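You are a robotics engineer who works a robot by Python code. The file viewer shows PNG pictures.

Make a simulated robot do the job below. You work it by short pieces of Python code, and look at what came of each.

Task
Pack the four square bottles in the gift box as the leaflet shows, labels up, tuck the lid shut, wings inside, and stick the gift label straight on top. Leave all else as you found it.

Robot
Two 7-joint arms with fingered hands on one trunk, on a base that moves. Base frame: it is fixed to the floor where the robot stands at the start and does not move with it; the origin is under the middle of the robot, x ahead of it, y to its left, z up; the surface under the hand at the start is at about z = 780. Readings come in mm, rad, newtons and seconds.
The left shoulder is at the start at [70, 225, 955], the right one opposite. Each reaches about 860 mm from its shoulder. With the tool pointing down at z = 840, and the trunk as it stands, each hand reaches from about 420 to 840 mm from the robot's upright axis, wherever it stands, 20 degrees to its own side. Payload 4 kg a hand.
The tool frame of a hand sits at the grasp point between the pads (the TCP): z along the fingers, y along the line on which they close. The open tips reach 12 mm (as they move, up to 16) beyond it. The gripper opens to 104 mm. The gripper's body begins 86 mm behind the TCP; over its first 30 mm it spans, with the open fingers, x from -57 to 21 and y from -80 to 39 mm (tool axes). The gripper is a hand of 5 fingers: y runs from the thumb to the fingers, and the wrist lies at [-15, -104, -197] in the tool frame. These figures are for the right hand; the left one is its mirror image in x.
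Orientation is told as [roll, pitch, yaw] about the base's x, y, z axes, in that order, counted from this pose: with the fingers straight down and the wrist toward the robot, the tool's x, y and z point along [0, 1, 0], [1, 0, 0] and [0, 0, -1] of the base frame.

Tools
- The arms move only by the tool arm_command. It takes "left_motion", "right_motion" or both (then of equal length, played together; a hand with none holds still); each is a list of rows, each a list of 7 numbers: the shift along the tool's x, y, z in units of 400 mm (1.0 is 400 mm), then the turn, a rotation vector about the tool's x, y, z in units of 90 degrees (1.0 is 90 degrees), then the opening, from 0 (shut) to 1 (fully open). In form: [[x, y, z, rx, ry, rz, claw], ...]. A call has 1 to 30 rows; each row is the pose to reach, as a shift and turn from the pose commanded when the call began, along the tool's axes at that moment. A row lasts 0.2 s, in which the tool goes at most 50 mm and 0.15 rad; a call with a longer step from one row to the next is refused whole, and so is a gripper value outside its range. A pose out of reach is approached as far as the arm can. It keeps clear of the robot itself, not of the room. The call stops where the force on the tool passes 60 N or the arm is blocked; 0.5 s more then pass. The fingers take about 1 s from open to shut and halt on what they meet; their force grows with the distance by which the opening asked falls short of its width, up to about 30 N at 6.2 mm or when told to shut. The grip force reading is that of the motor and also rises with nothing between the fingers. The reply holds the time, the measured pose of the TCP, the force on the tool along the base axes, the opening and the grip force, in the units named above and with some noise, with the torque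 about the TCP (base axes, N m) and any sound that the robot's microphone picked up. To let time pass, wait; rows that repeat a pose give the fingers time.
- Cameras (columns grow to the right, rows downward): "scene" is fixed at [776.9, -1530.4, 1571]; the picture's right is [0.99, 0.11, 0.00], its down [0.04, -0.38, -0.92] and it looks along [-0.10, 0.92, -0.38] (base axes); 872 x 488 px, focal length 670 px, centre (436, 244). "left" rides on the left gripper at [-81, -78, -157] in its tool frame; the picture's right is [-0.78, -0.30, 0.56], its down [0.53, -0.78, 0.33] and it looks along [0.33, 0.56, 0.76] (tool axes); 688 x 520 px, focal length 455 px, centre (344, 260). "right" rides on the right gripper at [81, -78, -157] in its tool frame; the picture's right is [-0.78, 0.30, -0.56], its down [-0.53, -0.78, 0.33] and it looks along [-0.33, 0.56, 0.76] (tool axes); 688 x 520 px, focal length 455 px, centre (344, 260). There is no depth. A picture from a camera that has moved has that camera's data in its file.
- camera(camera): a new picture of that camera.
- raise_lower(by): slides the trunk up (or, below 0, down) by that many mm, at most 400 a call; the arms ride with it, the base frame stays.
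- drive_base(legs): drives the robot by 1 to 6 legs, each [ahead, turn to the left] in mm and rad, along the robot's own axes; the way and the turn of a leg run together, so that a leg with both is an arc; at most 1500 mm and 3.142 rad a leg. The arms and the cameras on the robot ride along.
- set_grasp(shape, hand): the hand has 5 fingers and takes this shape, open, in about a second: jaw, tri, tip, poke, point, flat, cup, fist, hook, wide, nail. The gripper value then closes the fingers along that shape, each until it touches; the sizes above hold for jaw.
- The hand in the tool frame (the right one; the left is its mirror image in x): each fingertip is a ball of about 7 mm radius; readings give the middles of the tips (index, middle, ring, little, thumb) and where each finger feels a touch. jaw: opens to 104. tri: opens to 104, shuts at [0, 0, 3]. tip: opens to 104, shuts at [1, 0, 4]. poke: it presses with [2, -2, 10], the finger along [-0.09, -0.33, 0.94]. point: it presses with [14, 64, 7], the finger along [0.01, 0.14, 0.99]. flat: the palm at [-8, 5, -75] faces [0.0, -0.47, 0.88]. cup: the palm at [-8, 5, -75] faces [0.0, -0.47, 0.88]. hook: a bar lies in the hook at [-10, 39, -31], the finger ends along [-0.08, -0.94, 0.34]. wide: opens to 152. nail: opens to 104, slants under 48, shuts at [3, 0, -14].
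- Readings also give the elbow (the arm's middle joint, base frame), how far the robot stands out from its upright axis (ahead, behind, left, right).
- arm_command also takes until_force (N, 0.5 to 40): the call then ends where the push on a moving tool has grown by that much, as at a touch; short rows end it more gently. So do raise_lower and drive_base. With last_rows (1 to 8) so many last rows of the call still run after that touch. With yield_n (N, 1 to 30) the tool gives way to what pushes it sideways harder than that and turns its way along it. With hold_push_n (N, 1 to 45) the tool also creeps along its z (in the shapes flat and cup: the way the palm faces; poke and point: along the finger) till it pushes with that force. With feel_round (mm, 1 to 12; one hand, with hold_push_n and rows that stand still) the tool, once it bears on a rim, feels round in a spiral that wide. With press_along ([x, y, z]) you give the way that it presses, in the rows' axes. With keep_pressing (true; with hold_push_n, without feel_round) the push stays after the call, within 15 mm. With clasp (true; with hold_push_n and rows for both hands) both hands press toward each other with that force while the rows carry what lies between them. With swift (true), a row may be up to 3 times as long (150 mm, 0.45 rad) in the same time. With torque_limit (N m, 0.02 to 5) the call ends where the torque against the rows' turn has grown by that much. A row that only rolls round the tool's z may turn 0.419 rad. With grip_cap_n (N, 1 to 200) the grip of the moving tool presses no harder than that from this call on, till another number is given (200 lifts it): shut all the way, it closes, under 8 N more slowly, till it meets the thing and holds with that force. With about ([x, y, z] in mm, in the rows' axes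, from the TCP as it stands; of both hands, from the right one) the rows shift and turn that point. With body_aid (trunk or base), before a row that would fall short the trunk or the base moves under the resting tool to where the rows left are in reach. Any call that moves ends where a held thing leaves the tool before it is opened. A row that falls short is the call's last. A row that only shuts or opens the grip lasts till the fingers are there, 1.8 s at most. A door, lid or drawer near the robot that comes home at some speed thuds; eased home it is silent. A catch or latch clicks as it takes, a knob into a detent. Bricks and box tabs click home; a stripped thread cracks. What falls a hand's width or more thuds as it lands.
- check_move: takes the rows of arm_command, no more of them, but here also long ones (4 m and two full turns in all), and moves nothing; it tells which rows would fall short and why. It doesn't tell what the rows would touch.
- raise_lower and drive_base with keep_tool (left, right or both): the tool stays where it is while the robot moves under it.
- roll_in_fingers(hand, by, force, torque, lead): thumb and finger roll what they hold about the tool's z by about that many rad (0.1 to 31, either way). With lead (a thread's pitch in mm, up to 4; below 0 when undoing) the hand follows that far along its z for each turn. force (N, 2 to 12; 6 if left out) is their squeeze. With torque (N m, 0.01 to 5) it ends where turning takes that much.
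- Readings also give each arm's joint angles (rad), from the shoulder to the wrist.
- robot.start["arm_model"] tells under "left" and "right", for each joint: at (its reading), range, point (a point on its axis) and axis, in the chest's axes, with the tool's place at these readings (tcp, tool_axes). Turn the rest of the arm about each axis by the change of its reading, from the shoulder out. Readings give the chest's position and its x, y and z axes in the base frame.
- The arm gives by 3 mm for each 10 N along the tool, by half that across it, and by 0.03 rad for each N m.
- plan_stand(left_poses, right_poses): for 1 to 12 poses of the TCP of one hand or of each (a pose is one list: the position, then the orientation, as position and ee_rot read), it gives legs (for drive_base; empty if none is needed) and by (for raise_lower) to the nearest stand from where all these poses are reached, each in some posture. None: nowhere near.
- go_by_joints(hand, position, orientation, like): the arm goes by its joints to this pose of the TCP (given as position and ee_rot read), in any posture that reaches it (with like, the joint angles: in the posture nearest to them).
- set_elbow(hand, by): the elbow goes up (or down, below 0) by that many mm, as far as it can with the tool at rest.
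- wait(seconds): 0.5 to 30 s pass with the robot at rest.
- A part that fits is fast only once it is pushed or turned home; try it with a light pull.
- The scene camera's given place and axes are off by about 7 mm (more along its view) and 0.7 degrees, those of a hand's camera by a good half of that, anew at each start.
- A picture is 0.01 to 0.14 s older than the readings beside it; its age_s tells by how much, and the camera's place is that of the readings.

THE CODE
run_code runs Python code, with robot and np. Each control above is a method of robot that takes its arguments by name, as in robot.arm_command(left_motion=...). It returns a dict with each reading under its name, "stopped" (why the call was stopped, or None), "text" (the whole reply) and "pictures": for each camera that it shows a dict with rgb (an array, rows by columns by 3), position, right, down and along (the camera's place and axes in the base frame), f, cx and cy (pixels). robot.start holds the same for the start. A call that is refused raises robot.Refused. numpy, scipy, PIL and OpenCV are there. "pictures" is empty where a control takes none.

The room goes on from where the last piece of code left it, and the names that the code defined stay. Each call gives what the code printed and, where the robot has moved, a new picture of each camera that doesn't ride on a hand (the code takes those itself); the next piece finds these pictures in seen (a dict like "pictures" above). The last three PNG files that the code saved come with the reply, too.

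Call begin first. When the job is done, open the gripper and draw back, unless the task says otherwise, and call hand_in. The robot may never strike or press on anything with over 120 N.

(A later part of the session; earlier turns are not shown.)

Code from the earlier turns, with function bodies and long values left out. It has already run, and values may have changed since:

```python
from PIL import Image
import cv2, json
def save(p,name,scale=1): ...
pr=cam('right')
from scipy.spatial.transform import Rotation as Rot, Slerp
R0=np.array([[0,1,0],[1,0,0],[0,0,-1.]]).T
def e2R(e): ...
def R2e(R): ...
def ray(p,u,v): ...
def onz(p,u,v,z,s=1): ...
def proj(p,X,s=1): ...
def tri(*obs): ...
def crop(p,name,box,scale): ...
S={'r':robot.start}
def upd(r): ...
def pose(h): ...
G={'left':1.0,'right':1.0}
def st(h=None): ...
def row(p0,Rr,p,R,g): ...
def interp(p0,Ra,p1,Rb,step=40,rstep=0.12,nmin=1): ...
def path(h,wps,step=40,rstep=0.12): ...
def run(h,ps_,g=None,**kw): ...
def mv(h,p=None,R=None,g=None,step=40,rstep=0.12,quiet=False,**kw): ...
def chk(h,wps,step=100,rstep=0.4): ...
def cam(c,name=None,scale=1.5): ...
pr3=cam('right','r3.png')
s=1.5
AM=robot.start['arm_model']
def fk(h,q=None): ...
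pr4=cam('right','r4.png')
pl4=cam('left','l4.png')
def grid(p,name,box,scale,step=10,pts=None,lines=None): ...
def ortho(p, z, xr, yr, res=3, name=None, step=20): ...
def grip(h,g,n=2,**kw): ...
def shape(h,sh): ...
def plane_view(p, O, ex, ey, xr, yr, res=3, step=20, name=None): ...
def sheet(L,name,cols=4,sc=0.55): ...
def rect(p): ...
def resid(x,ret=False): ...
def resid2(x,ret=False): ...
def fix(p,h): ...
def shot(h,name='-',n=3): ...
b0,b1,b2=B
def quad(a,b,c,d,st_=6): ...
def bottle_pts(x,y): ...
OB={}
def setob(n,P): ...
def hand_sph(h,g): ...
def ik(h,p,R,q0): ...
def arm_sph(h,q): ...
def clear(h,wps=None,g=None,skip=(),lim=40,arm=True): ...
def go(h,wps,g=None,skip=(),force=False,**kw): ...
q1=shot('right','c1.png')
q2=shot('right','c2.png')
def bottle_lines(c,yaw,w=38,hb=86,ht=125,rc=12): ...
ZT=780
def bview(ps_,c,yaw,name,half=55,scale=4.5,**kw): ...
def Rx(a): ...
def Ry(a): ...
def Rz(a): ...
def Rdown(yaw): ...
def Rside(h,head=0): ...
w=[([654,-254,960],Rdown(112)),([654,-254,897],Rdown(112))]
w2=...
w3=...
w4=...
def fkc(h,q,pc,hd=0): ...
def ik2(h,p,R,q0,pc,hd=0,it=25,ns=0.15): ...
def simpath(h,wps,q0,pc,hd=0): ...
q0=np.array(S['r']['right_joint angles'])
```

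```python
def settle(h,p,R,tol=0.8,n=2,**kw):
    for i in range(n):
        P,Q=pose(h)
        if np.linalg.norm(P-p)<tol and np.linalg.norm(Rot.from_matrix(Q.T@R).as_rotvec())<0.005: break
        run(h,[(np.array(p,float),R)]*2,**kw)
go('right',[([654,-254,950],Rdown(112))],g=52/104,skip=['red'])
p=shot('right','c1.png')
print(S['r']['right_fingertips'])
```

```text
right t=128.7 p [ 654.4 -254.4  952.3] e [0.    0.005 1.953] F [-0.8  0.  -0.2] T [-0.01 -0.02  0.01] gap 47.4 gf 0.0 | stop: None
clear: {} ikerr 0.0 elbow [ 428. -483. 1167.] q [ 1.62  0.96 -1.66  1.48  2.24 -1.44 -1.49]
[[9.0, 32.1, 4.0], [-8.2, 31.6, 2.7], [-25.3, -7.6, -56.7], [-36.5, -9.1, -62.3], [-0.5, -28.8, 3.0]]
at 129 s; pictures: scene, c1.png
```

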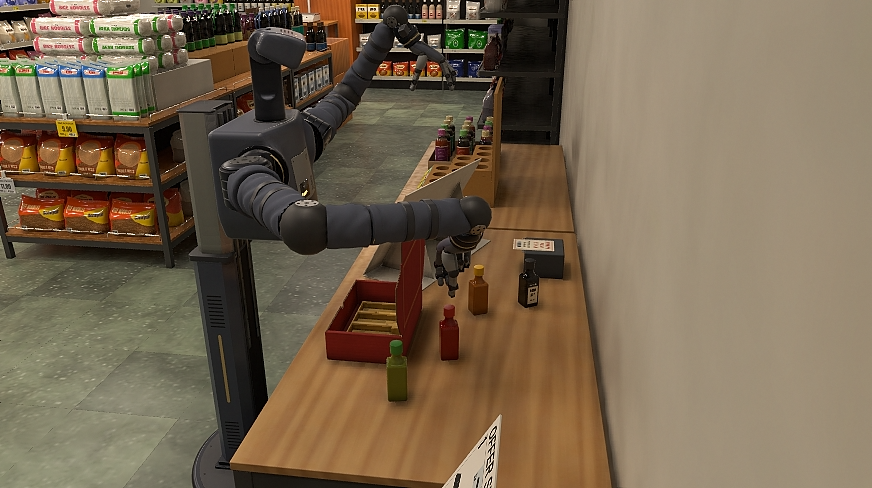

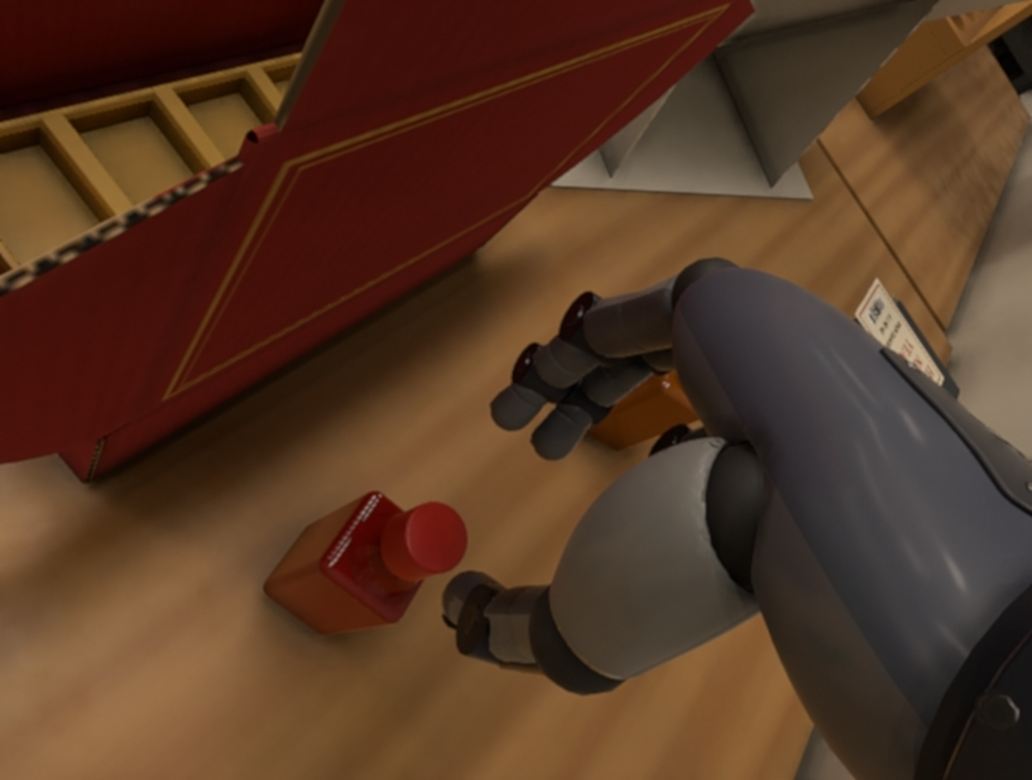

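```python
c=onz(p,436,537,904,s);print(c,tri((p,436,537,s),(q1,461,336,s),(q2,485,353,s)))
c=np.array([c[0],c[1],896.5])
r=mv('right',c+[0,0,15],Rdown(112),step=15)
r=mv('right',c,Rdown(112),step=5,until_force=3)
settle('right',c,Rdown(112));st('right')
r=grip('right',0,n=3,grip_cap_n=15);print(r['text'])
r=mv('right',c+[0,0,25],None,step=8)
r=upd(robot.wait(seconds=1));st('right')
p=shot('right','c1.png')
```

```text
[ 654.317 -253.618  904.   ] (array([ 653.844, -253.553,  903.519]), [0.6, 0.3, 0.3])
right t=130.0 p [ 654.7 -251.3  909. ] e [0.    0.003 1.953] F [ 0.3 -0.6 -0.5] T [-0.01  0.04  0.02] gap 50.7 gf 0.1 | stop: None
right t=130.9 p [ 654.1 -254.5  898.9] e [-0.001 -0.007  1.964] F [-0.6 -0.7 -0.3] T [-0.04  0.   -0.02] gap 50.7 gf 0.0 | stop: None
right t=132.4 p [ 654.2 -252.9  898.4] e [-0.001  0.003  1.955] F [ 0.4 -0.1 -0.1] T [-0.02  0.   -0.01] gap 50.7 gf 0.0 | stop: None
time: 134.9
left_position: [532.4, 480.7, 1250.2]
left_ee_rot: [0.0, -0.002, 0.201]
left_wrist_force: [0.7, -0.2, 0.3]
left_mean force: [-0.02, -0.12, -0.01]
left_wrist_torque: [0.0, 0.0, 0.03]
left_finger_gap: 103.5
left_gripper_force: 0.0
left_shape: jaw
left_fingertips: [[-5.6, 58.0, 3.0], [10.7, 59.1, 4.5], [27.9, 60.1, 0.1], [42.3, 57.2, -19.4], [-0.5, -59.1, 1.7]]
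left_joint angles: [2.648, 1.456, -1.698, 1.77, 1.562, -1.901, 0.452]
left_elbow: [249.2, 550.1, 1200.7]
right_position: [654.4, -252.6, 898.3]
right_ee_rot: [-0.001, 0.003, 1.955]
right_wrist_force: [0.2, 1.1, 0.2]
right_mean force: [-0.1, 0.14, 0.09]
right_wrist_torque: [0.02, 0.01, 0.02]
right_finger_gap: 15.4
right_gripper_force: 10.5
right_shape: tri
right_fingertips: [[8.6, 12.7, 4.6], [-8.8, 13.8, 3.5], [-24.5, -7.0, -63.0], [-36.1, -6.8, -68.3], [0.9, -18.9, 3.5]]
right_touch: [[5.6, 9.5, 4.3], [-7.3, 8.4, 3.7], -, -, [1.2, -12.5, 2.7]]
right_joint angles: [1.545, 0.941, -1.717, 1.464, 2.227, -1.353, -1.56]
right_elbow: [433.8, -479.2, 1148.2]
right joints allow a turn about the tool's z of: [3.84, -1.92]
trunk travel left (down, up): [-650.0, 290.0]
robot x, y, heading: [150.9, 2.0, 0.005]
stands out: [609.0, 270.0, 612.0, 549.0]
chest position: [151.7, 0.3, 1155.2]
chest axes: [[1.0, 0.001, -0.0002], [-0.001, 1.0, -0.0002], [0.0002, 0.0002, 1.0]]
right t=136.0 p [ 654.4 -253.3  919. ] e [ 0.007 -0.001  1.955] F [-0.4 -0.1 -1.3] T [-0.01 -0.02  0.02] gap 15.2 gf 15.0 | stop: None
right t=137.0 p [ 654.6 -253.3  918.9] e [ 0.007 -0.001  1.955] F [-0.2 -0.8 -1.3] T [-0.01 -0.01 -0.02] gap 15.3 gf 15.3 | stop: None
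at 137 s; pictures: scene, c1.png
```

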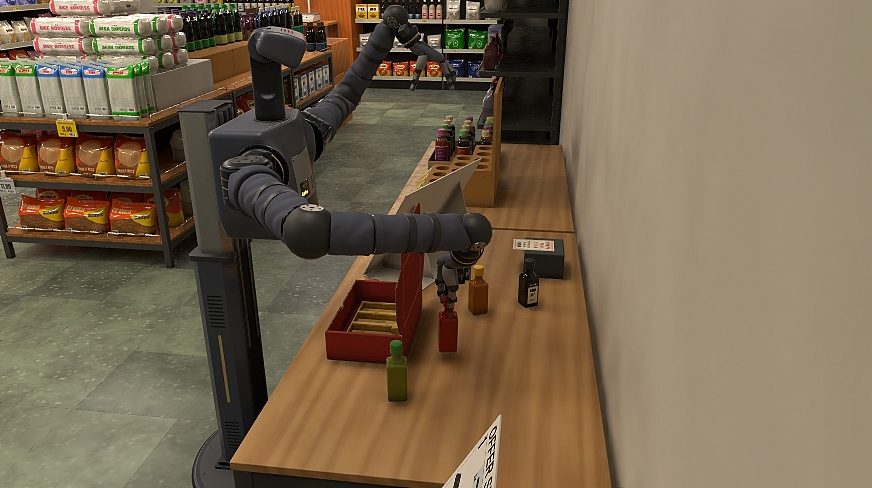

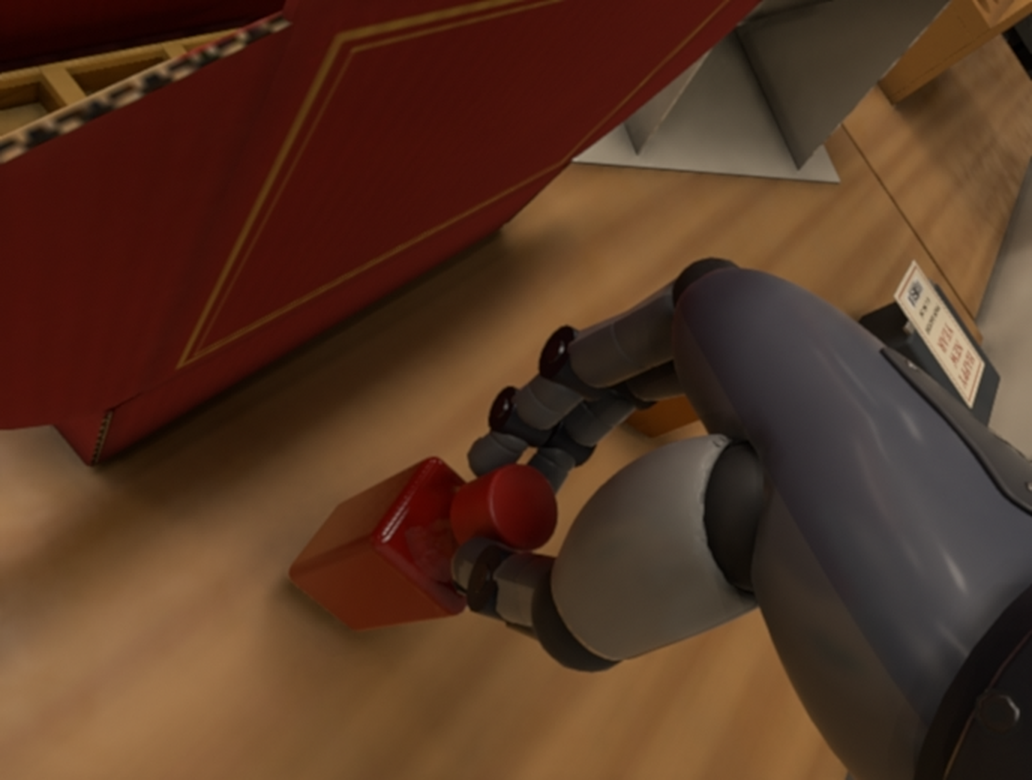

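```python
def Rtilt(H,pitch): return Rz(H)@Ry(pitch)@Rdown(-90)
pc=np.array(S['r']['chest position']);q0=np.array(S['r']['right_joint angles'])
for X,Y in ((500,-530),(560,-540),(600,-530)):
  for H in (20,40):
    for th in (35,45):
        o=simpath('right',[([X,Y,900],Rdown(112)),([X,Y,900],Rdown(20)),([X,Y,960],Rtilt(H,-20)),([X,Y,835],Rtilt(H,th-90)),([X,Y,900],Rtilt(H,th-90)),([X,Y,810],Rtilt(H,th)),([X,Y,900],Rtilt(H,0)),([X,Y,900],Rdown(30)),([X,Y,812],Rdown(90+H))],q0,pc)
        print(X,Y,H,th,[(round(e),round(m,2)) for q,e,m in o],o[3][0].round(1),o[5][0].round(1))
```

```text
500 -530 20 35 [(0, np.float64(0.27)), (0, np.float64(0.4)), (0, np.float64(0.18)), (0, np.float64(0.08)), (0, np.float64(0.19)), (0, np.float64(0.17)), (0, np.float64(0.27)), (0, np.float64(0.27)), (0, np.float64(0.48))] [ 2.   2.4 -2.5  2.1 -0.1 -0.3  2.4] [ 1.1  1.3 -1.6  1.8  0.8 -1.8  1.6]
500 -530 20 45 [(0, np.float64(0.27)), (0, np.float64(0.4)), (0, np.float64(0.18)), (0, np.float64(0.18)), (0, np.float64(0.25)), (0, np.float64(0.05)), (0, np.float64(0.14)), (0, np.float64(0.27)), (0, np.float64(0.48))] [ 1.8  2.2 -2.4  2.1 -0.1 -0.5  2.5] [ 1.1  1.2 -1.6  1.7  0.8 -2.   1.5]
500 -530 40 35 [(0, np.float64(0.27)), (0, np.float64(0.4)), (0, np.float64(0.28)), (0, np.float64(0.18)), (0, np.float64(0.34)), (0, np.float64(0.31)), (0, np.float64(0.27)), (0, np.float64(0.3)), (0, np.float64(0.32))] [ 1.7  2.2 -2.4  1.9  0.7  0.2  1.7] [ 1.   1.4 -1.5  2.   0.6 -1.7  1.5]
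500 -530 40 45 [(0, np.float64(0.27)), (0, np.float64(0.4)), (0, np.float64(0.28)), (0, np.float64(0.29)), (0, np.float64(0.41)), (0, np.float64(0.14)), (0, np.float64(0.27)), (0, np.float64(0.3)), (0, np.float64(0.32))] [ 1.7  2.1 -2.3  2.   0.5 -0.1  1.8] [ 0.9  1.3 -1.4  1.9  0.5 -1.9  1.4]
560 -540 20 35 [(0, np.float64(0.18)), (0, np.float64(0.31)), (0, np.float64(0.34)), (2, np.float64(0.0)), (0, np.float64(0.13)), (0, np.float64(0.2)), (0, np.float64(0.29)), (0, np.float64(0.45)), (0, np.float64(0.33))] [ 2.   2.1 -2.6  2.  -0.4 -0.5  2.9] [ 1.2  1.2 -1.6  1.6  0.8 -1.8  1.5]
560 -540 20 45 [(0, np.float64(0.18)), (0, np.float64(0.31)), (0, np.float64(0.34)), (0, np.float64(0.05)), (0, np.float64(0.29)), (0, np.float64(0.09)), (0, np.float64(0.17)), (0, np.float64(0.45)), (0, np.float64(0.33))] [ 1.4  1.8 -2.1  2.  -0.2 -0.6  2.9] [ 1.2  1.1 -1.6  1.5  0.8 -1.9  1.4]
560 -540 40 35 [(0, np.float64(0.18)), (0, np.float64(0.31)), (0, np.float64(0.42)), (0, np.float64(0.08)), (0, np.float64(0.28)), (0, np.float64(0.32)), (0, np.float64(0.45)), (0, np.float64(0.46)), (0, np.float64(0.18))] [ 1.9  2.  -2.5  1.8  0.4  0.1  2. ] [ 0.9  1.3 -1.4  1.8  0.6 -1.7  1.3]
560 -540 40 45 [(0, np.float64(0.18)), (0, np.float64(0.31)), (0, np.float64(0.42)), (0, np.float64(0.25)), (0, np.float64(0.5)), (0, np.float64(0.16)), (0, np.float64(0.28)), (0, np.float64(0.46)), (0, np.float64(0.18))] [ 1.7  2.  -2.3  1.9  0.3 -0.1  2.1] [ 0.9  1.2 -1.3  1.7  0.5 -1.8  1.2]
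600 -530 20 35 [(0, np.float64(0.15)), (0, np.float64(0.27)), (0, np.float64(0.42)), (106, np.float64(0.0)), (0, np.float64(0.0)), (0, np.float64(0.21)), (0, np.float64(0.28)), (0, np.float64(0.54)), (0, np.float64(0.26))] [ 1.5  1.7 -2.3  1.9 -0.5 -0.7  3. ] [ 1.2  1.1 -1.7  1.5  0.8 -1.8  1.5]
600 -530 20 45 [(0, np.float64(0.15)), (0, np.float64(0.27)), (0, np.float64(0.42)), (3, np.float64(0.0)), (0, np.float64(0.16)), (0, np.float64(0.1)), (0, np.float64(0.17)), (0, np.float64(0.54)), (0, np.float64(0.26))] [ 1.   1.7 -1.8  2.  -0.2 -0.7  3. ] [ 1.2  0.9 -1.6  1.3  0.8 -1.9  1.4]
600 -530 40 35 [(0, np.float64(0.15)), (0, np.float64(0.27)), (0, np.float64(0.49)), (33, np.float64(0.0)), (0, np.float64(0.16)), (0, np.float64(0.3)), (0, np.float64(0.43)), (0, np.float64(0.55)), (0, np.float64(0.12))] [ 2.1  2.  -2.6  1.7  0.1 -0.   2.3] [ 1.   1.2 -1.4  1.7  0.6 -1.7  1.3]
600 -530 40 45 [(0, np.float64(0.15)), (0, np.float64(0.27)), (0, np.float64(0.49)), (0, np.float64(0.24)), (0, np.float64(0.55)), (0, np.float64(0.16)), (0, np.float64(0.27)), (0, np.float64(0.55)), (0, np.float64(0.12))] [ 1.7  1.8 -2.3  1.8 -0.  -0.2  2.5] [ 0.9  1.1 -1.3  1.6  0.5 -1.8  1.1]
at 137 s; pictures: none, as the robot has not moved
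```

```python
del OB['red']
def mforce(h,t=0.6):
    r=upd(robot.wait(seconds=t));return np.array(r[h+'_mean force'])
def touch_down(h,dz,f=1.5,step=2.0,R=None):
    P,Q=pose(h);r=run(h,path(h,[(P-[0,0,dz],R)],step),until_force=f);st(h);return r
w=[([660,-270,940],Rdown(112)),([690,-400,940],Rdown(112)),([650,-520,940],Rdown(112)),([500,-530,935],Rdown(112)),([500,-530,910],Rdown(112))]
clear('right',w);go('right',w,step=25)
print(mforce('right'))
p=shot('right','c1.png')
r=touch_down('right',20,f=1.5);print(mforce('right'),r['right_fingertips'])
```

```text
clear: {} ikerr 0.0 elbow [ 254. -553. 1157.] q [ 1.59  1.53 -1.75  1.38  2.15 -1.75 -2.11]
right t=141.9 p [ 497.9 -529.2  911.3] e [-0.001  0.002  1.953] F [-0.1  0.3 -1.3] T [ 0.03  0.01 -0.01] gap 15.1 gf 15.3 | stop: None
clear: {} ikerr 0.0 elbow [ 251. -554. 1158.] q [ 1.45  1.54 -1.62  1.39  2.15 -1.75 -2.11]
[ 0.03 -0.18 -1.89]
right t=144.8 p [ 498.9 -528.7  897.7] e [0.001 0.002 1.955] F [ 0.  -0.1 -1.4] T [ 0.01  0.04 -0.03] gap 14.3 gf 15.2 | stop: stopped in row 9 (right hand): the force on the tool changed by as much as was asked; the commanded pose now lies on the row's line, as far along as the tool got
[ 0.29 -0.17 -2.1 ] [[9.6, 11.4, 4.2], [-7.9, 12.5, 4.8], [-24.8, -4.3, -66.1], [-36.6, -6.5, -71.0], [1.4, -18.1, 2.7]]
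at 145 s; pictures: scene, c1.png
```

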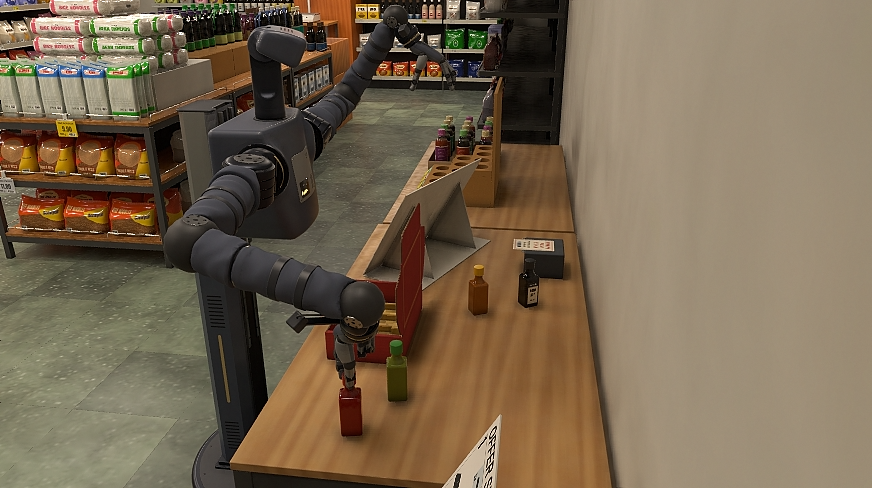

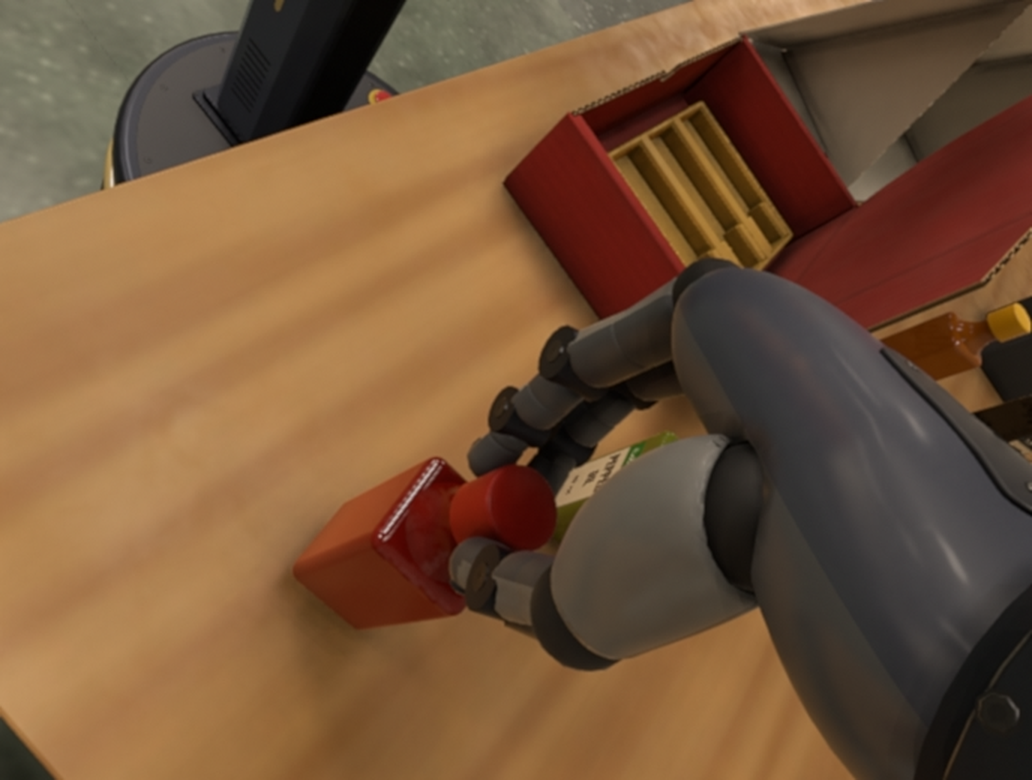

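```python
def nudge(h,d,n=2,g=None,**kw):
    P,R=pose(h);v=R.T@np.array(d,float)/400
    if g is not None: G[h]=g
    return upd(robot.arm_command(**{h+'_motion':[list(v*(i+1)/n)+[0,0,0,float(G[h])] for i in range(n)]},**kw))
def seat(h,thr=-0.3,mx=6,dz=1.0):
    for i in range(mx):
        f=mforce(h)
        if f[2]>thr: break
        nudge(h,[0,0,-dz],1)
    print('seat',i,f,pose(h)[0])
seat('right')
def release(h,g,n=4):
    g0=min(g,(S['r'][h+'_finger_gap']+2)/104);G[h]=g
    return upd(robot.arm_command(**{h+'_motion':[[0,0,0,0,0,0,float(g0+(g-g0)*(i+1)/n)] for i in range(n)]}))
release('right',55/104)
P=pose('right')[0]
go('right',[(P+[0,0,35],None),(P+[0,0,40],Rdown(15))])
p=shot('right','c1.png')
```

```text
seat 1 [ 0.44 -0.57  2.01] [ 497.6 -529.   896.6]
right t=153.6 p [ 496.8 -529.8  936.5] e [ 0.004 -0.007  0.255] F [-0.1  0.3  0.7] T [-0.02 -0.03  0.  ] gap 53.3 gf 0.0 | stop: None
clear: {} ikerr 0.0 elbow [  98. -529. 1195.] q [ 1.28  2.04 -1.48  1.96  1.92 -0.76 -0.48]
at 154 s; pictures: scene, c1.png
```

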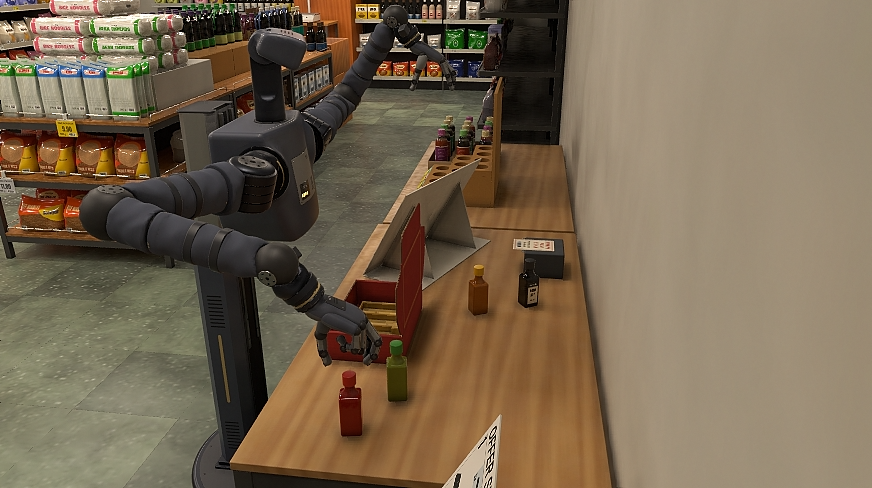

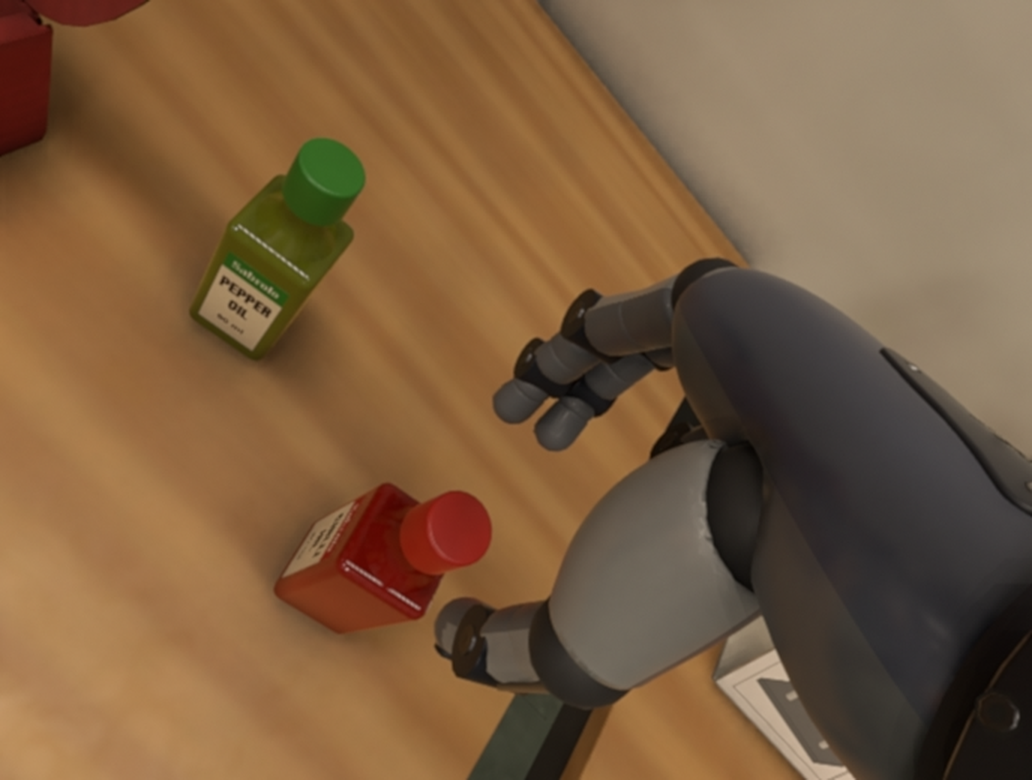

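```python
c=onz(p,459,528,904,s);print(c,'green',onz(p,331,168,904,s))
ortho(p,780,(460,620),(-570,-380),4,'c2.png',10)
def cap_grasp(h,c,R):
    c=np.array([c[0],c[1],896.5])
    mv(h,c+[0,0,25],R,step=15,quiet=True)
    r=mv(h,c,R,step=5,until_force=3,quiet=True)
    if r['stopped']: print('STOP',r['stopped']);return False
    settle(h,c,R,n=1)
    r=grip(h,0,n=3,grip_cap_n=15);st(h);print(r[h+'_fingertips'],r.get(h+'_touch'));return True
if cap_grasp('right',c,Rdown(15)):
    P=pose('right')[0]
    go('right',[(P+[0,0,12],None),(P+[0,0,12],Rdown(111.5))],step=8,rstep=0.1)
    print(mforce('right'))
    touch_down('right',20);seat('right');release('right',55/104)
    P=pose('right')[0]
    go('right',[(P+[0,0,35],None),(P+[-40,-10,60],Rdown(20))])
    p=shot('right','c1.png')
```

```text
[ 498.687 -530.762  904.   ] green [ 564.268 -414.956  904.   ]
right t=159.1 p [ 499.7 -530.8  895.4] e [0.005 0.    0.257] F [-0.7 -1.1  0.8] T [ 0.01 -0.03  0.01] gap 15.7 gf 12.9 | stop: None
[[9.2, 11.9, 4.4], [-8.9, 14.7, 4.9], [-24.5, -7.4, -63.0], [-36.5, -7.2, -68.1], [-0.3, -19.2, 2.8]] [[5.8, 8.3, 4.4], [-6.4, 9.9, 3.3], None, None, [-0.5, -13.1, 2.9]]
right t=163.5 p [ 498.8 -530.   907.9] e [-0.002 -0.002  1.946] F [-0.4 -0.6 -2.1] T [0.   0.02 0.  ] gap 14.8 gf 15.1 | stop: None
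clear: {} ikerr 0.0 elbow [ 252. -554. 1152.] q [ 1.38  1.54 -1.54  1.38  2.15 -1.75 -2.1 ]
[ 0.09  0.22 -1.78]
right t=166.2 p [ 499.3 -531.1  895.8] e [-0.002 -0.002  1.946] F [-0.1 -0.2 -2.2] T [ 0.   -0.04 -0.01] gap 14.8 gf 14.6 | stop: stopped in row 8 (right hand): the force on the tool changed by as much as was asked; the commanded pose now lies on the row's line, as far along as the tool got
seat 1 [ 0.1  -0.16  0.21] [ 500.3 -529.9  895.7]
right t=173.8 p [ 459.1 -539.9  954.4] e [ 0.002 -0.001  0.349] F [-0.2 -0.4 -0.5] T [-0.03 -0.03  0.  ] gap 54.5 gf 0.1 | stop: None
clear: {} ikerr 0.0 elbow [  68. -514. 1201.] q [ 1.3   2.13 -1.46  1.95  2.07 -0.88 -0.72]
at 174 s; pictures: scene, c2.png, c1.png
```

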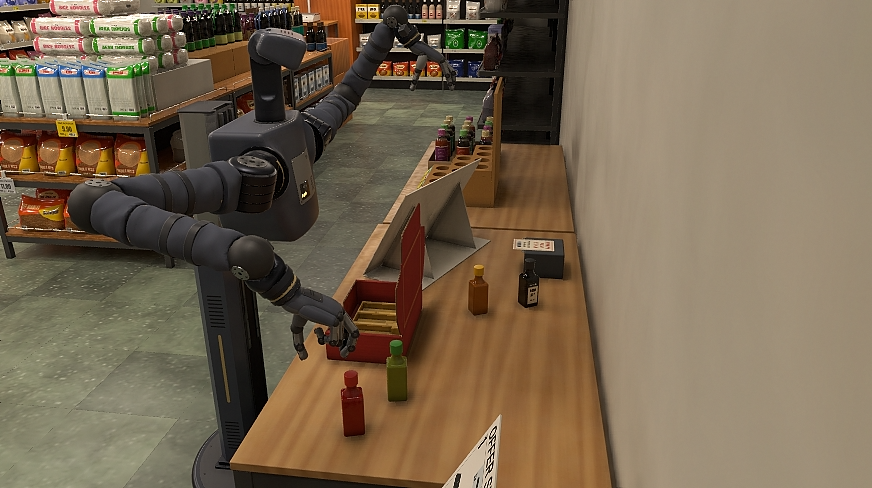

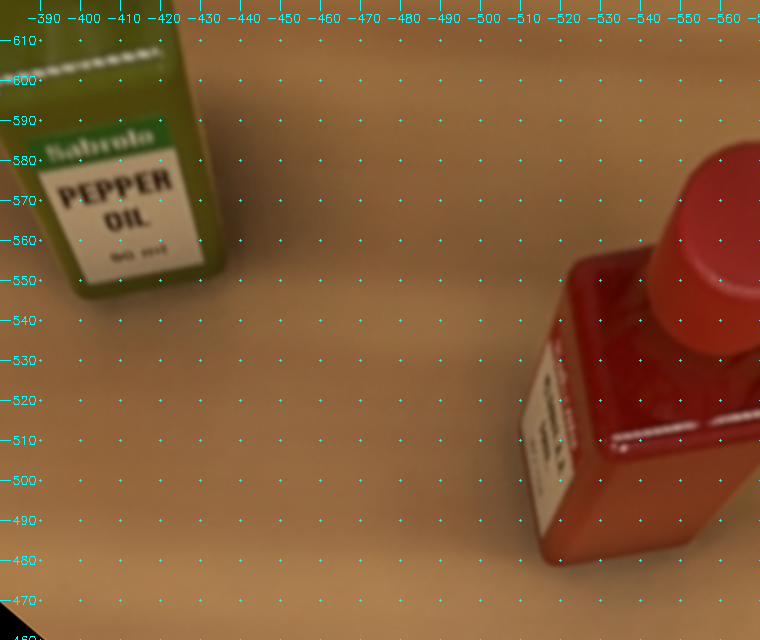

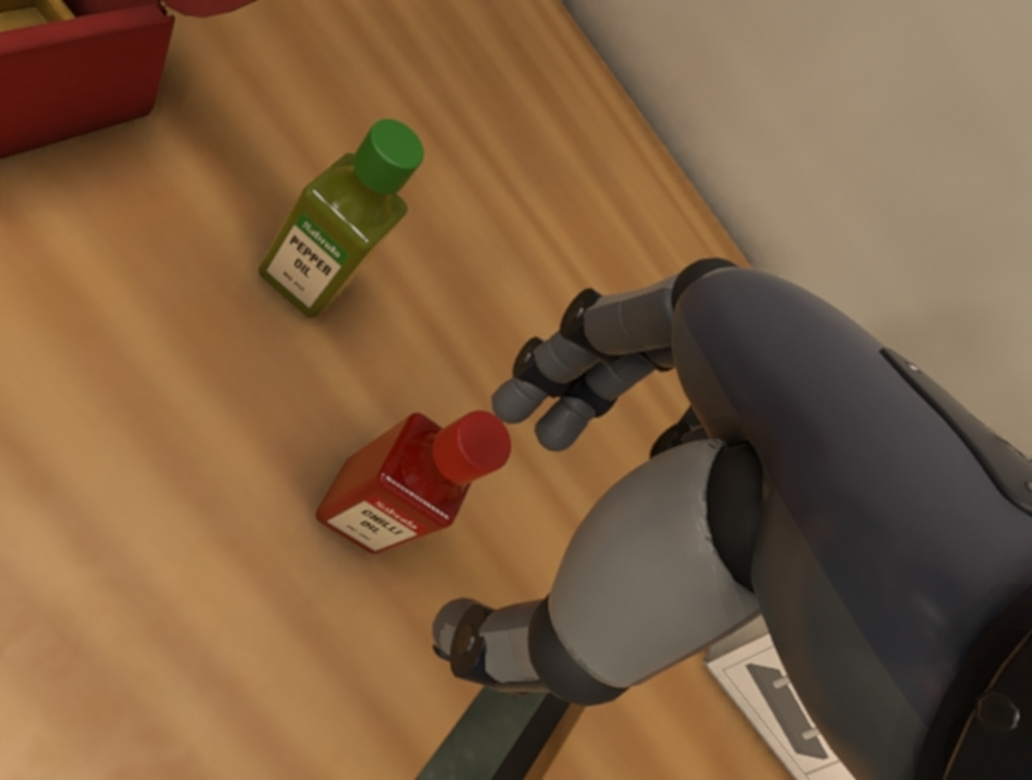

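```python
c=onz(p,481,441,904,s);print(c)
A=onz(p,330,523,785,s);B_=onz(p,375,551,785,s);d=A-B_;H=np.degrees(np.arctan2(d[1],d[0]))-90;print(A,B_,H)
bview([p],c,np.radians(H),'c2.png',half=70,scale=3.5,w=36,hb=84,ht=124)
def slant_pose(c,H,th=45,hgt=50,dep=15):
    R=Rtilt(H,th-90);n=-Rz(H)[:,0]
    return np.array([c[0],c[1],780+hgt])+n*(18-dep)-R[:,2]*3.5,R
T,R=slant_pose(c,H)
setob('cur',bottle_pts(c[0],c[1]))
w=[([440,-545,960],Rtilt(H,-15)),(T-R[:,2]*80,R)]
clear('right',w,g=75);print(chk('right',w+[(T,R)]))
```

```text
[ 503.366 -529.361  904.   ]
[ 484.764 -525.19   785.   ] [ 492.544 -551.307  785.   ] 16.58850858845922
clear: {('hand', 'cur'): (39.5, 'wp', 0, 'sph', 4)} ikerr 0.1 elbow [ -23. -441. 1108.] q [ 1.72  2.48 -2.14  2.28  0.38 -0.51  1.99]
every row is in reach
right fingertips at the last pose, as now bent (base frame): [[516.0, -562.0, 836.0], [504.0, -566.0, 823.0], [441.0, -541.0, 854.0], [429.0, -544.0, 851.0], [489.0, -498.0, 830.0]]
at 174 s; pictures: scene, c2.png
```

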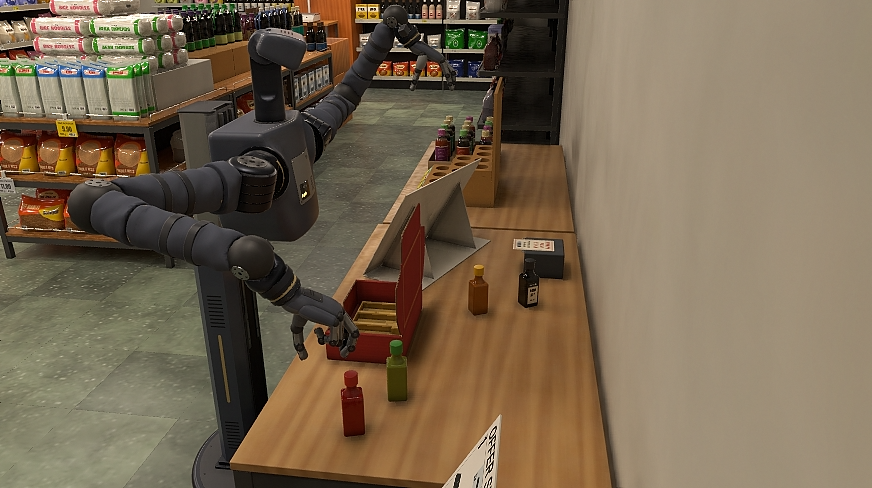

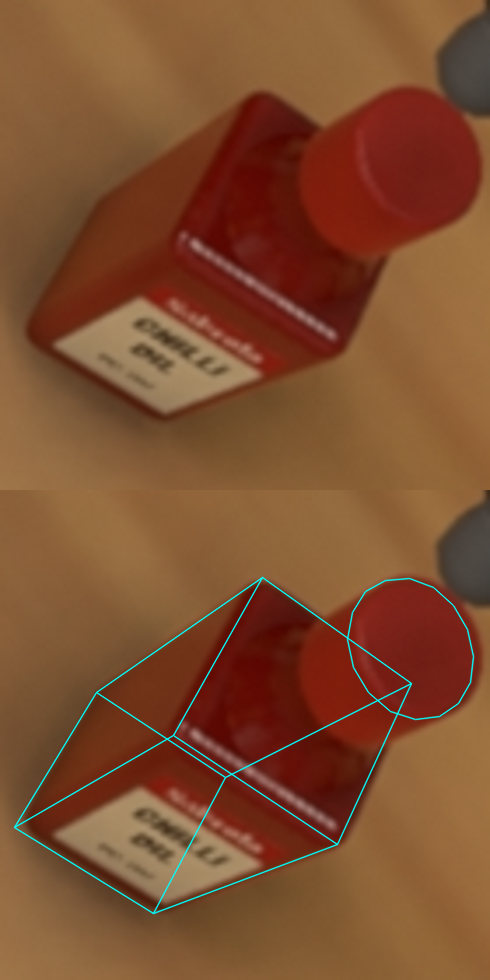

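```python
c=onz(p,483,442,904,s);T,R=slant_pose(c,H)
go('right',w,g=75/104)
r=mv('right',T-R[:,2]*30,R,step=15,quiet=True)
r=mv('right',T,R,step=6,until_force=3);settle('right',T,R,n=1);st('right')
p=shot('right','c1.png')
```

```text
right t=178.0 p [ 445.  -547.7  889.7] e [ 0.783 -0.003 -1.278] F [ 0.3 -0.2 -0.6] T [ 0.01 -0.02 -0.01] gap 75.5 gf 0.1 | stop: None
clear: {} ikerr 0.0 elbow [ -16. -453. 1132.] q [ 1.63  2.43 -2.13  2.28  0.26 -0.48  2.17]
right t=181.1 p [ 496.5 -532.6  832.7] e [ 0.792  0.005 -1.283] F [-0.2 -0.4  0.7] T [ 0.04 -0.01 -0.03] gap 75.5 gf 0.0 | stop: None
right t=181.7 p [ 498.3 -531.8  833. ] e [ 0.781  0.    -1.281] F [ 0.6 -0.2 -0.5] T [0.03 0.   0.01] gap 75.5 gf 0.0 | stop: None
at 182 s; pictures: scene, c1.png
```

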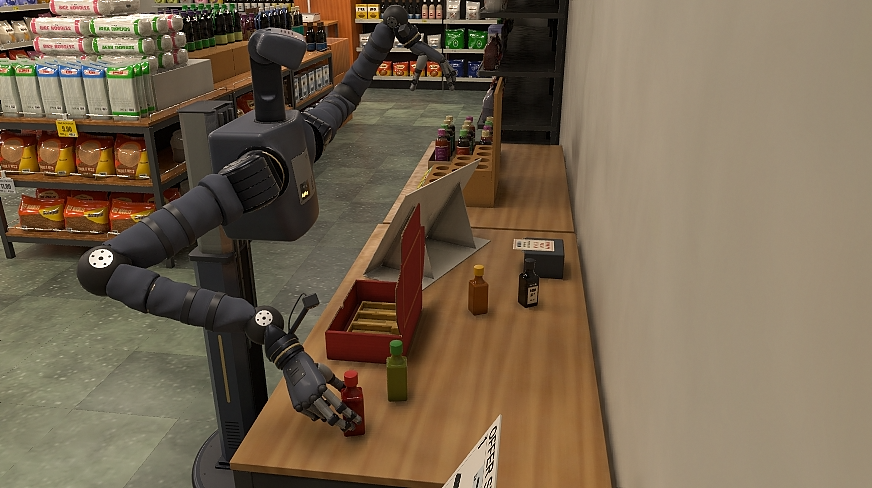

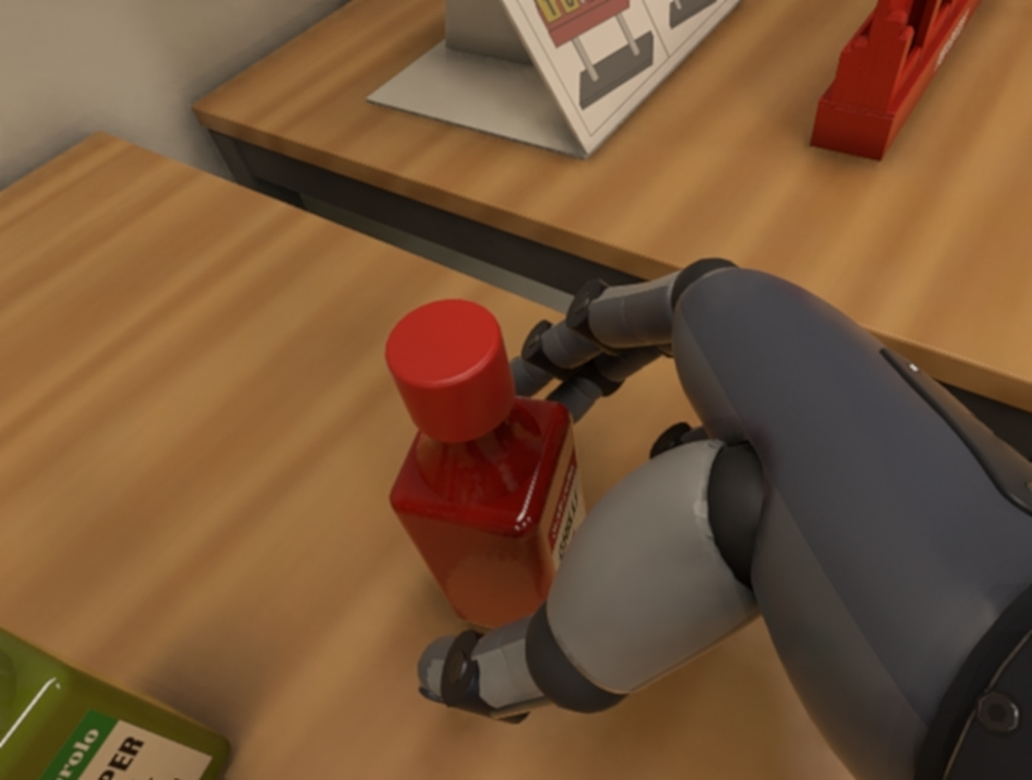

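```python
r=grip('right',0,n=3,grip_cap_n=20);st('right');print(r['right_fingertips'],r.get('right_touch'))
Pg,Rg=pose('right');del OB['cur']
# bottle frame: origin base centre; axes a (to cap), n (label)
Bo=Rg.T@(np.array([c[0],c[1],780])-Pg);Ba=Rg.T@np.array([0,0,1.]);Bn=Rg.T@(-Rz(H)[:,0]);print(Bo,Ba,Bn)
mv('right',Pg+[0,0,50],None,step=12);print(mforce('right'))
for X,Y,H2 in ((400,-560,30),(390,-550,40),(410,-570,20),(380,-540,50)):
    w=[([440,-545,890],Rtilt(H2,0)),([X,Y,860],Rtilt(H2,45)),([X,Y,804],Rtilt(H2,45))]
    print(X,Y,H2,chk('right',w).split('\n')[0]);clear('right',w,lim=50)
```

```text
right t=184.4 p [ 498.1 -531.5  832.7] e [ 0.781  0.    -1.281] F [0.7 0.  0.4] T [-0.03  0.05  0.01] gap 32.3 gf 19.8 | stop: None
[[9.5, 22.0, 4.6], [-9.3, 22.9, 3.8], [-24.9, -6.4, -64.3], [-36.6, -7.4, -67.5], [0.2, -26.0, 2.8]] [[8.9, 18.5, 4.1], [-9.3, 18.2, 4.4], None, None, [-0.5, -22.6, 2.9]]
[-32.968   0.366  41.524] [ 0.704  0.    -0.71 ] [-0.71  -0.    -0.704]
right t=185.9 p [ 500.2 -531.5  882.9] e [ 0.781  0.    -1.281] F [-0.4 -1.2 -2.1] T [0.01 0.01 0.02] gap 32.2 gf 20.2 | stop: None
[ 0.01  0.18 -1.88]
400 -560 30 every row is in reach
clear: {('hand', 'green'): (17.6, 'wp', 15, 'sph', 24), ('hand', 'table'): (8.7, 'wp', 15, 'sph', 0)} ikerr 0.0 elbow [ 255. -553. 1136.] q [ 1.14  1.51 -1.85  2.07  0.62 -1.8   1.58]
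390 -550 40 every row is in reach
clear: {('hand', 'table'): (8.6, 'wp', 16, 'sph', 0)} ikerr 0.0 elbow [ 238. -554. 1141.] q [ 0.99  1.56 -1.79  2.19  0.45 -1.76  1.54]
410 -570 20 every row is in reach
clear: {('hand', 'green'): (-8.4, 'wp', 15, 'sph', 24), ('arm', 'lid'): (49.1, 'wp', 13, 'sph', 23), ('hand', 'table'): (8.2, 'wp', 15, 'sph', 0), ('arm', 'green'): (27.7, 'wp', 15, 'sph', 23)} ikerr 0.0 elbow [ 273. -550. 1133.] q [ 1.25  1.46 -1.92  1.93  0.77 -1.82  1.62]
380 -540 50 every row is in reach
clear: {('hand', 'table'): (8.7, 'wp', 17, 'sph', 0), ('hand', 'walls'): (45.3, 'wp', 17, 'sph', 24)} ikerr 0.0 elbow [ 224. -555. 1151.] q [ 0.84  1.61 -1.74  2.3   0.28 -1.7   1.51]
at 186 s; pictures: scene
```

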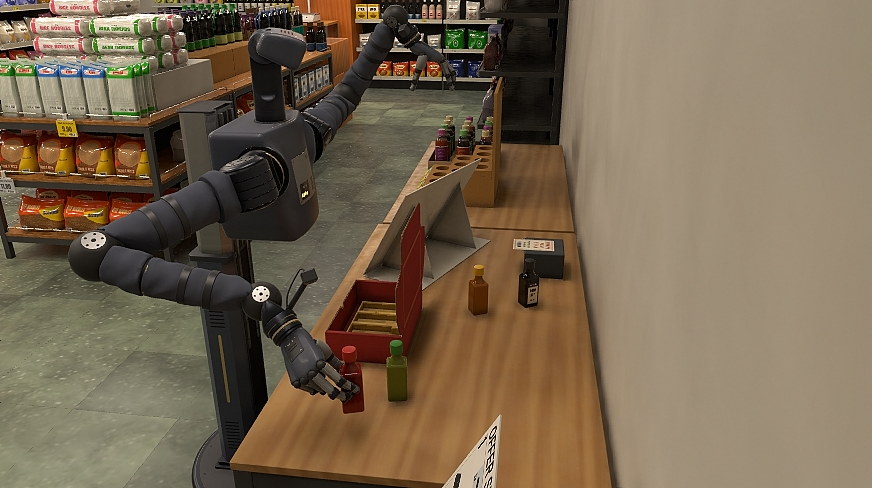

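```python
H2=40
w=[([440,-545,890],Rtilt(H2,0)),([395,-548,860],Rtilt(H2,45)),([395,-548,818],Rtilt(H2,45))]
go('right',w,step=25,rstep=0.1)
print(mforce('right'))
p=shot('right','c1.png')
ps=cam('scene','-');crop(ps,'c2.png',(200,280,460,480),4)
```

```text
right t=190.8 p [ 393.8 -546.3  818.1] e [-0.782 -0.005 -0.869] F [ 0.1 -0.8 -1.4] T [ 0.01 -0.02  0.02] gap 31.2 gf 20.2 | stop: None
clear: {('hand', 'table'): (22.5, 'wp', 0, 'sph', 0)} ikerr 0.0 elbow [ 237. -554. 1145.] q [ 0.95  1.57 -1.71  2.22  0.46 -1.78  1.53]
[ 0.09  0.25 -1.85]
at 191 s; pictures: scene, c1.png, c2.png
```

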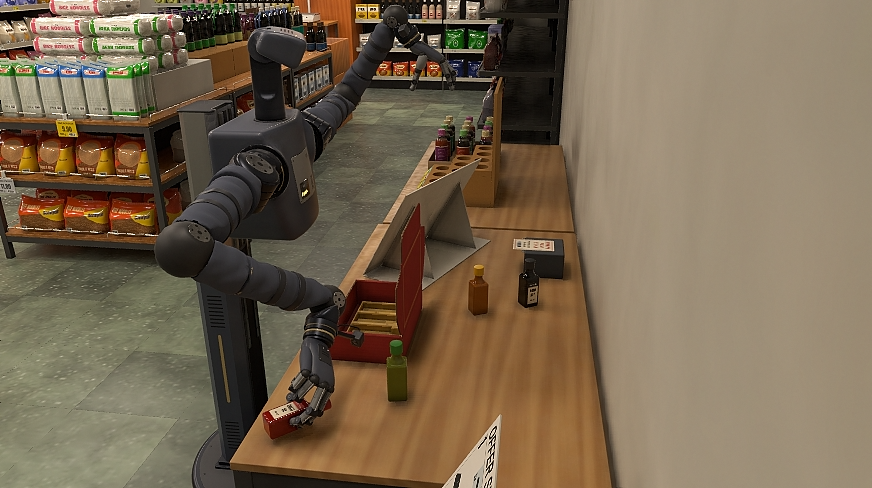

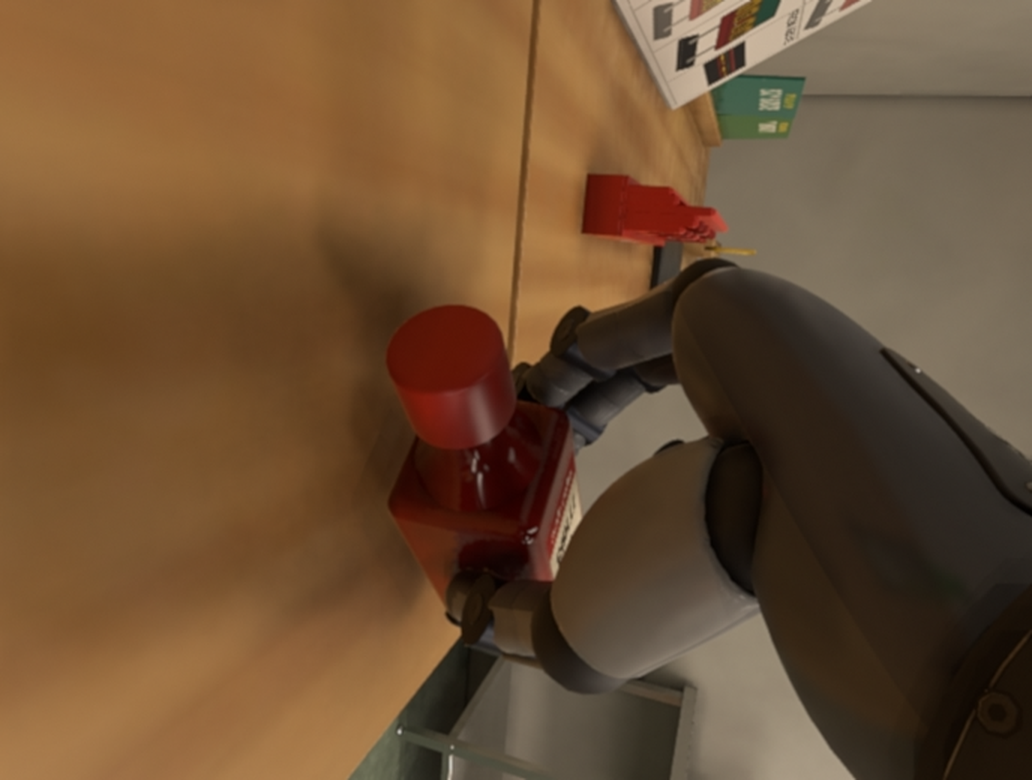

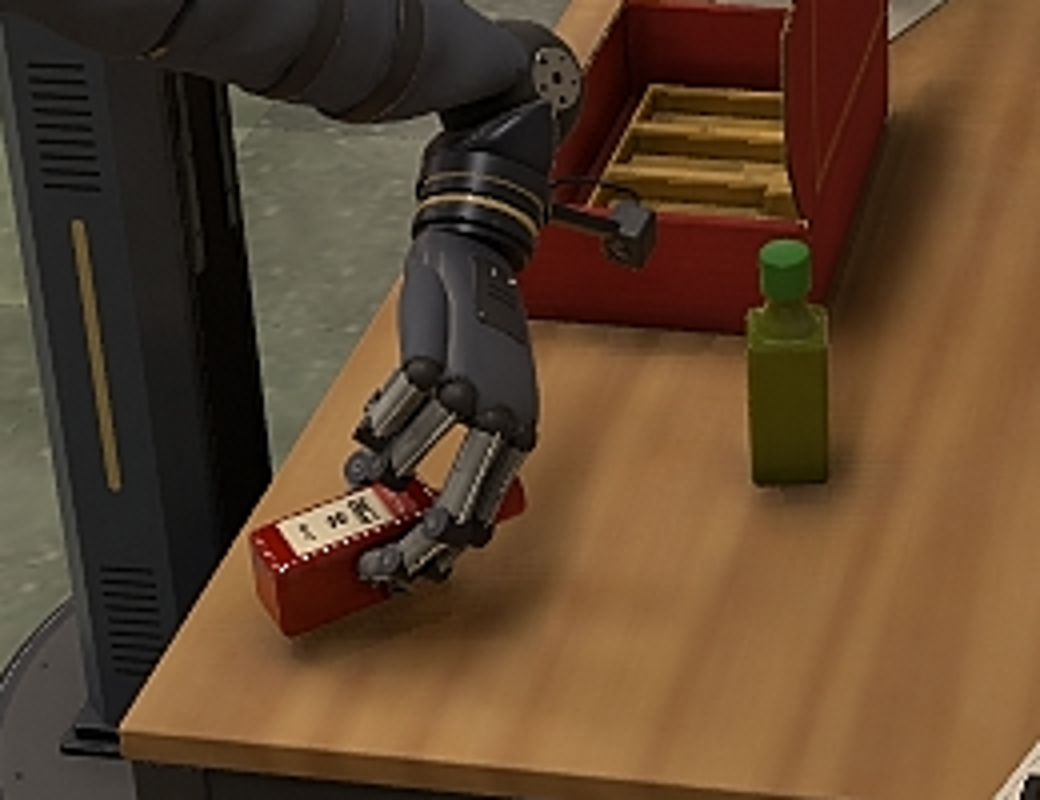

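```python
touch_down('right',22);seat('right');release('right',70/104,n=6)
P,R=pose('right')
go('right',[(P+[0,0,50],None),([400,-540,900],Rtilt(40,0))])
w=[([440,-530,900],Rdown(30)),([430,-530,900],Rdown(130)),([395,-548,880],Rdown(130))]
print(chk('right',w).split('\n')[0]);clear('right',w)
go('right',w)
upd(robot.wait(seconds=0.5));p=shot('right','c1.png')
ortho(p,816,(320,480),(-620,-460),5,'c2.png',10)
```

```text
right t=193.7 p [ 393.7 -548.1  802.8] e [-0.782 -0.005 -0.869] F [-0.3 -0.3 -1.2] T [ 0.02 -0.01 -0.01] gap 31.2 gf 19.7 | stop: stopped in row 9 (right hand): the force on the tool changed by as much as was asked; the commanded pose now lies on the row's line, as far along as the tool got
seat 1 [-0.19 -0.03  1.95] [ 393.5 -548.3  803.6]
right t=200.9 p [ 402.7 -538.5  899.2] e [-0.005  0.007 -0.876] F [0.5 0.1 0.2] T [-0.04  0.01 -0.01] gap 68.5 gf 0.0 | stop: None
clear: {} ikerr 0.0 elbow [  47. -496. 1233.] q [ 1.18  2.24 -1.65  2.39  0.74 -0.92  1.43]
right hand would fall short: row 9, 10 (row 9: joint 5, 7 at its end (1 is at the shoulder); short by 1.0 mm and 0.349 rad; another posture of the arm reaches the last pose; with body_aid the robot looks for a place from which the rows are in reach)
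clear: {} ikerr 0.1 elbow [ 324. -495. 1320.] q [-0.49  2.21 -0.66  1.59 -0.35  1.25  0.14]
NOT MOVED: right hand would fall short: row 9, 10 (row 9: joint 5, 7 at its end (1 is at the shoulder); short by 1.0 mm and 0.349 rad; another posture of the arm reaches the last pose; with body_aid the robot looks for a place from which the rows are in reach)
at 201 s; pictures: scene, c1.png, c2.png
```

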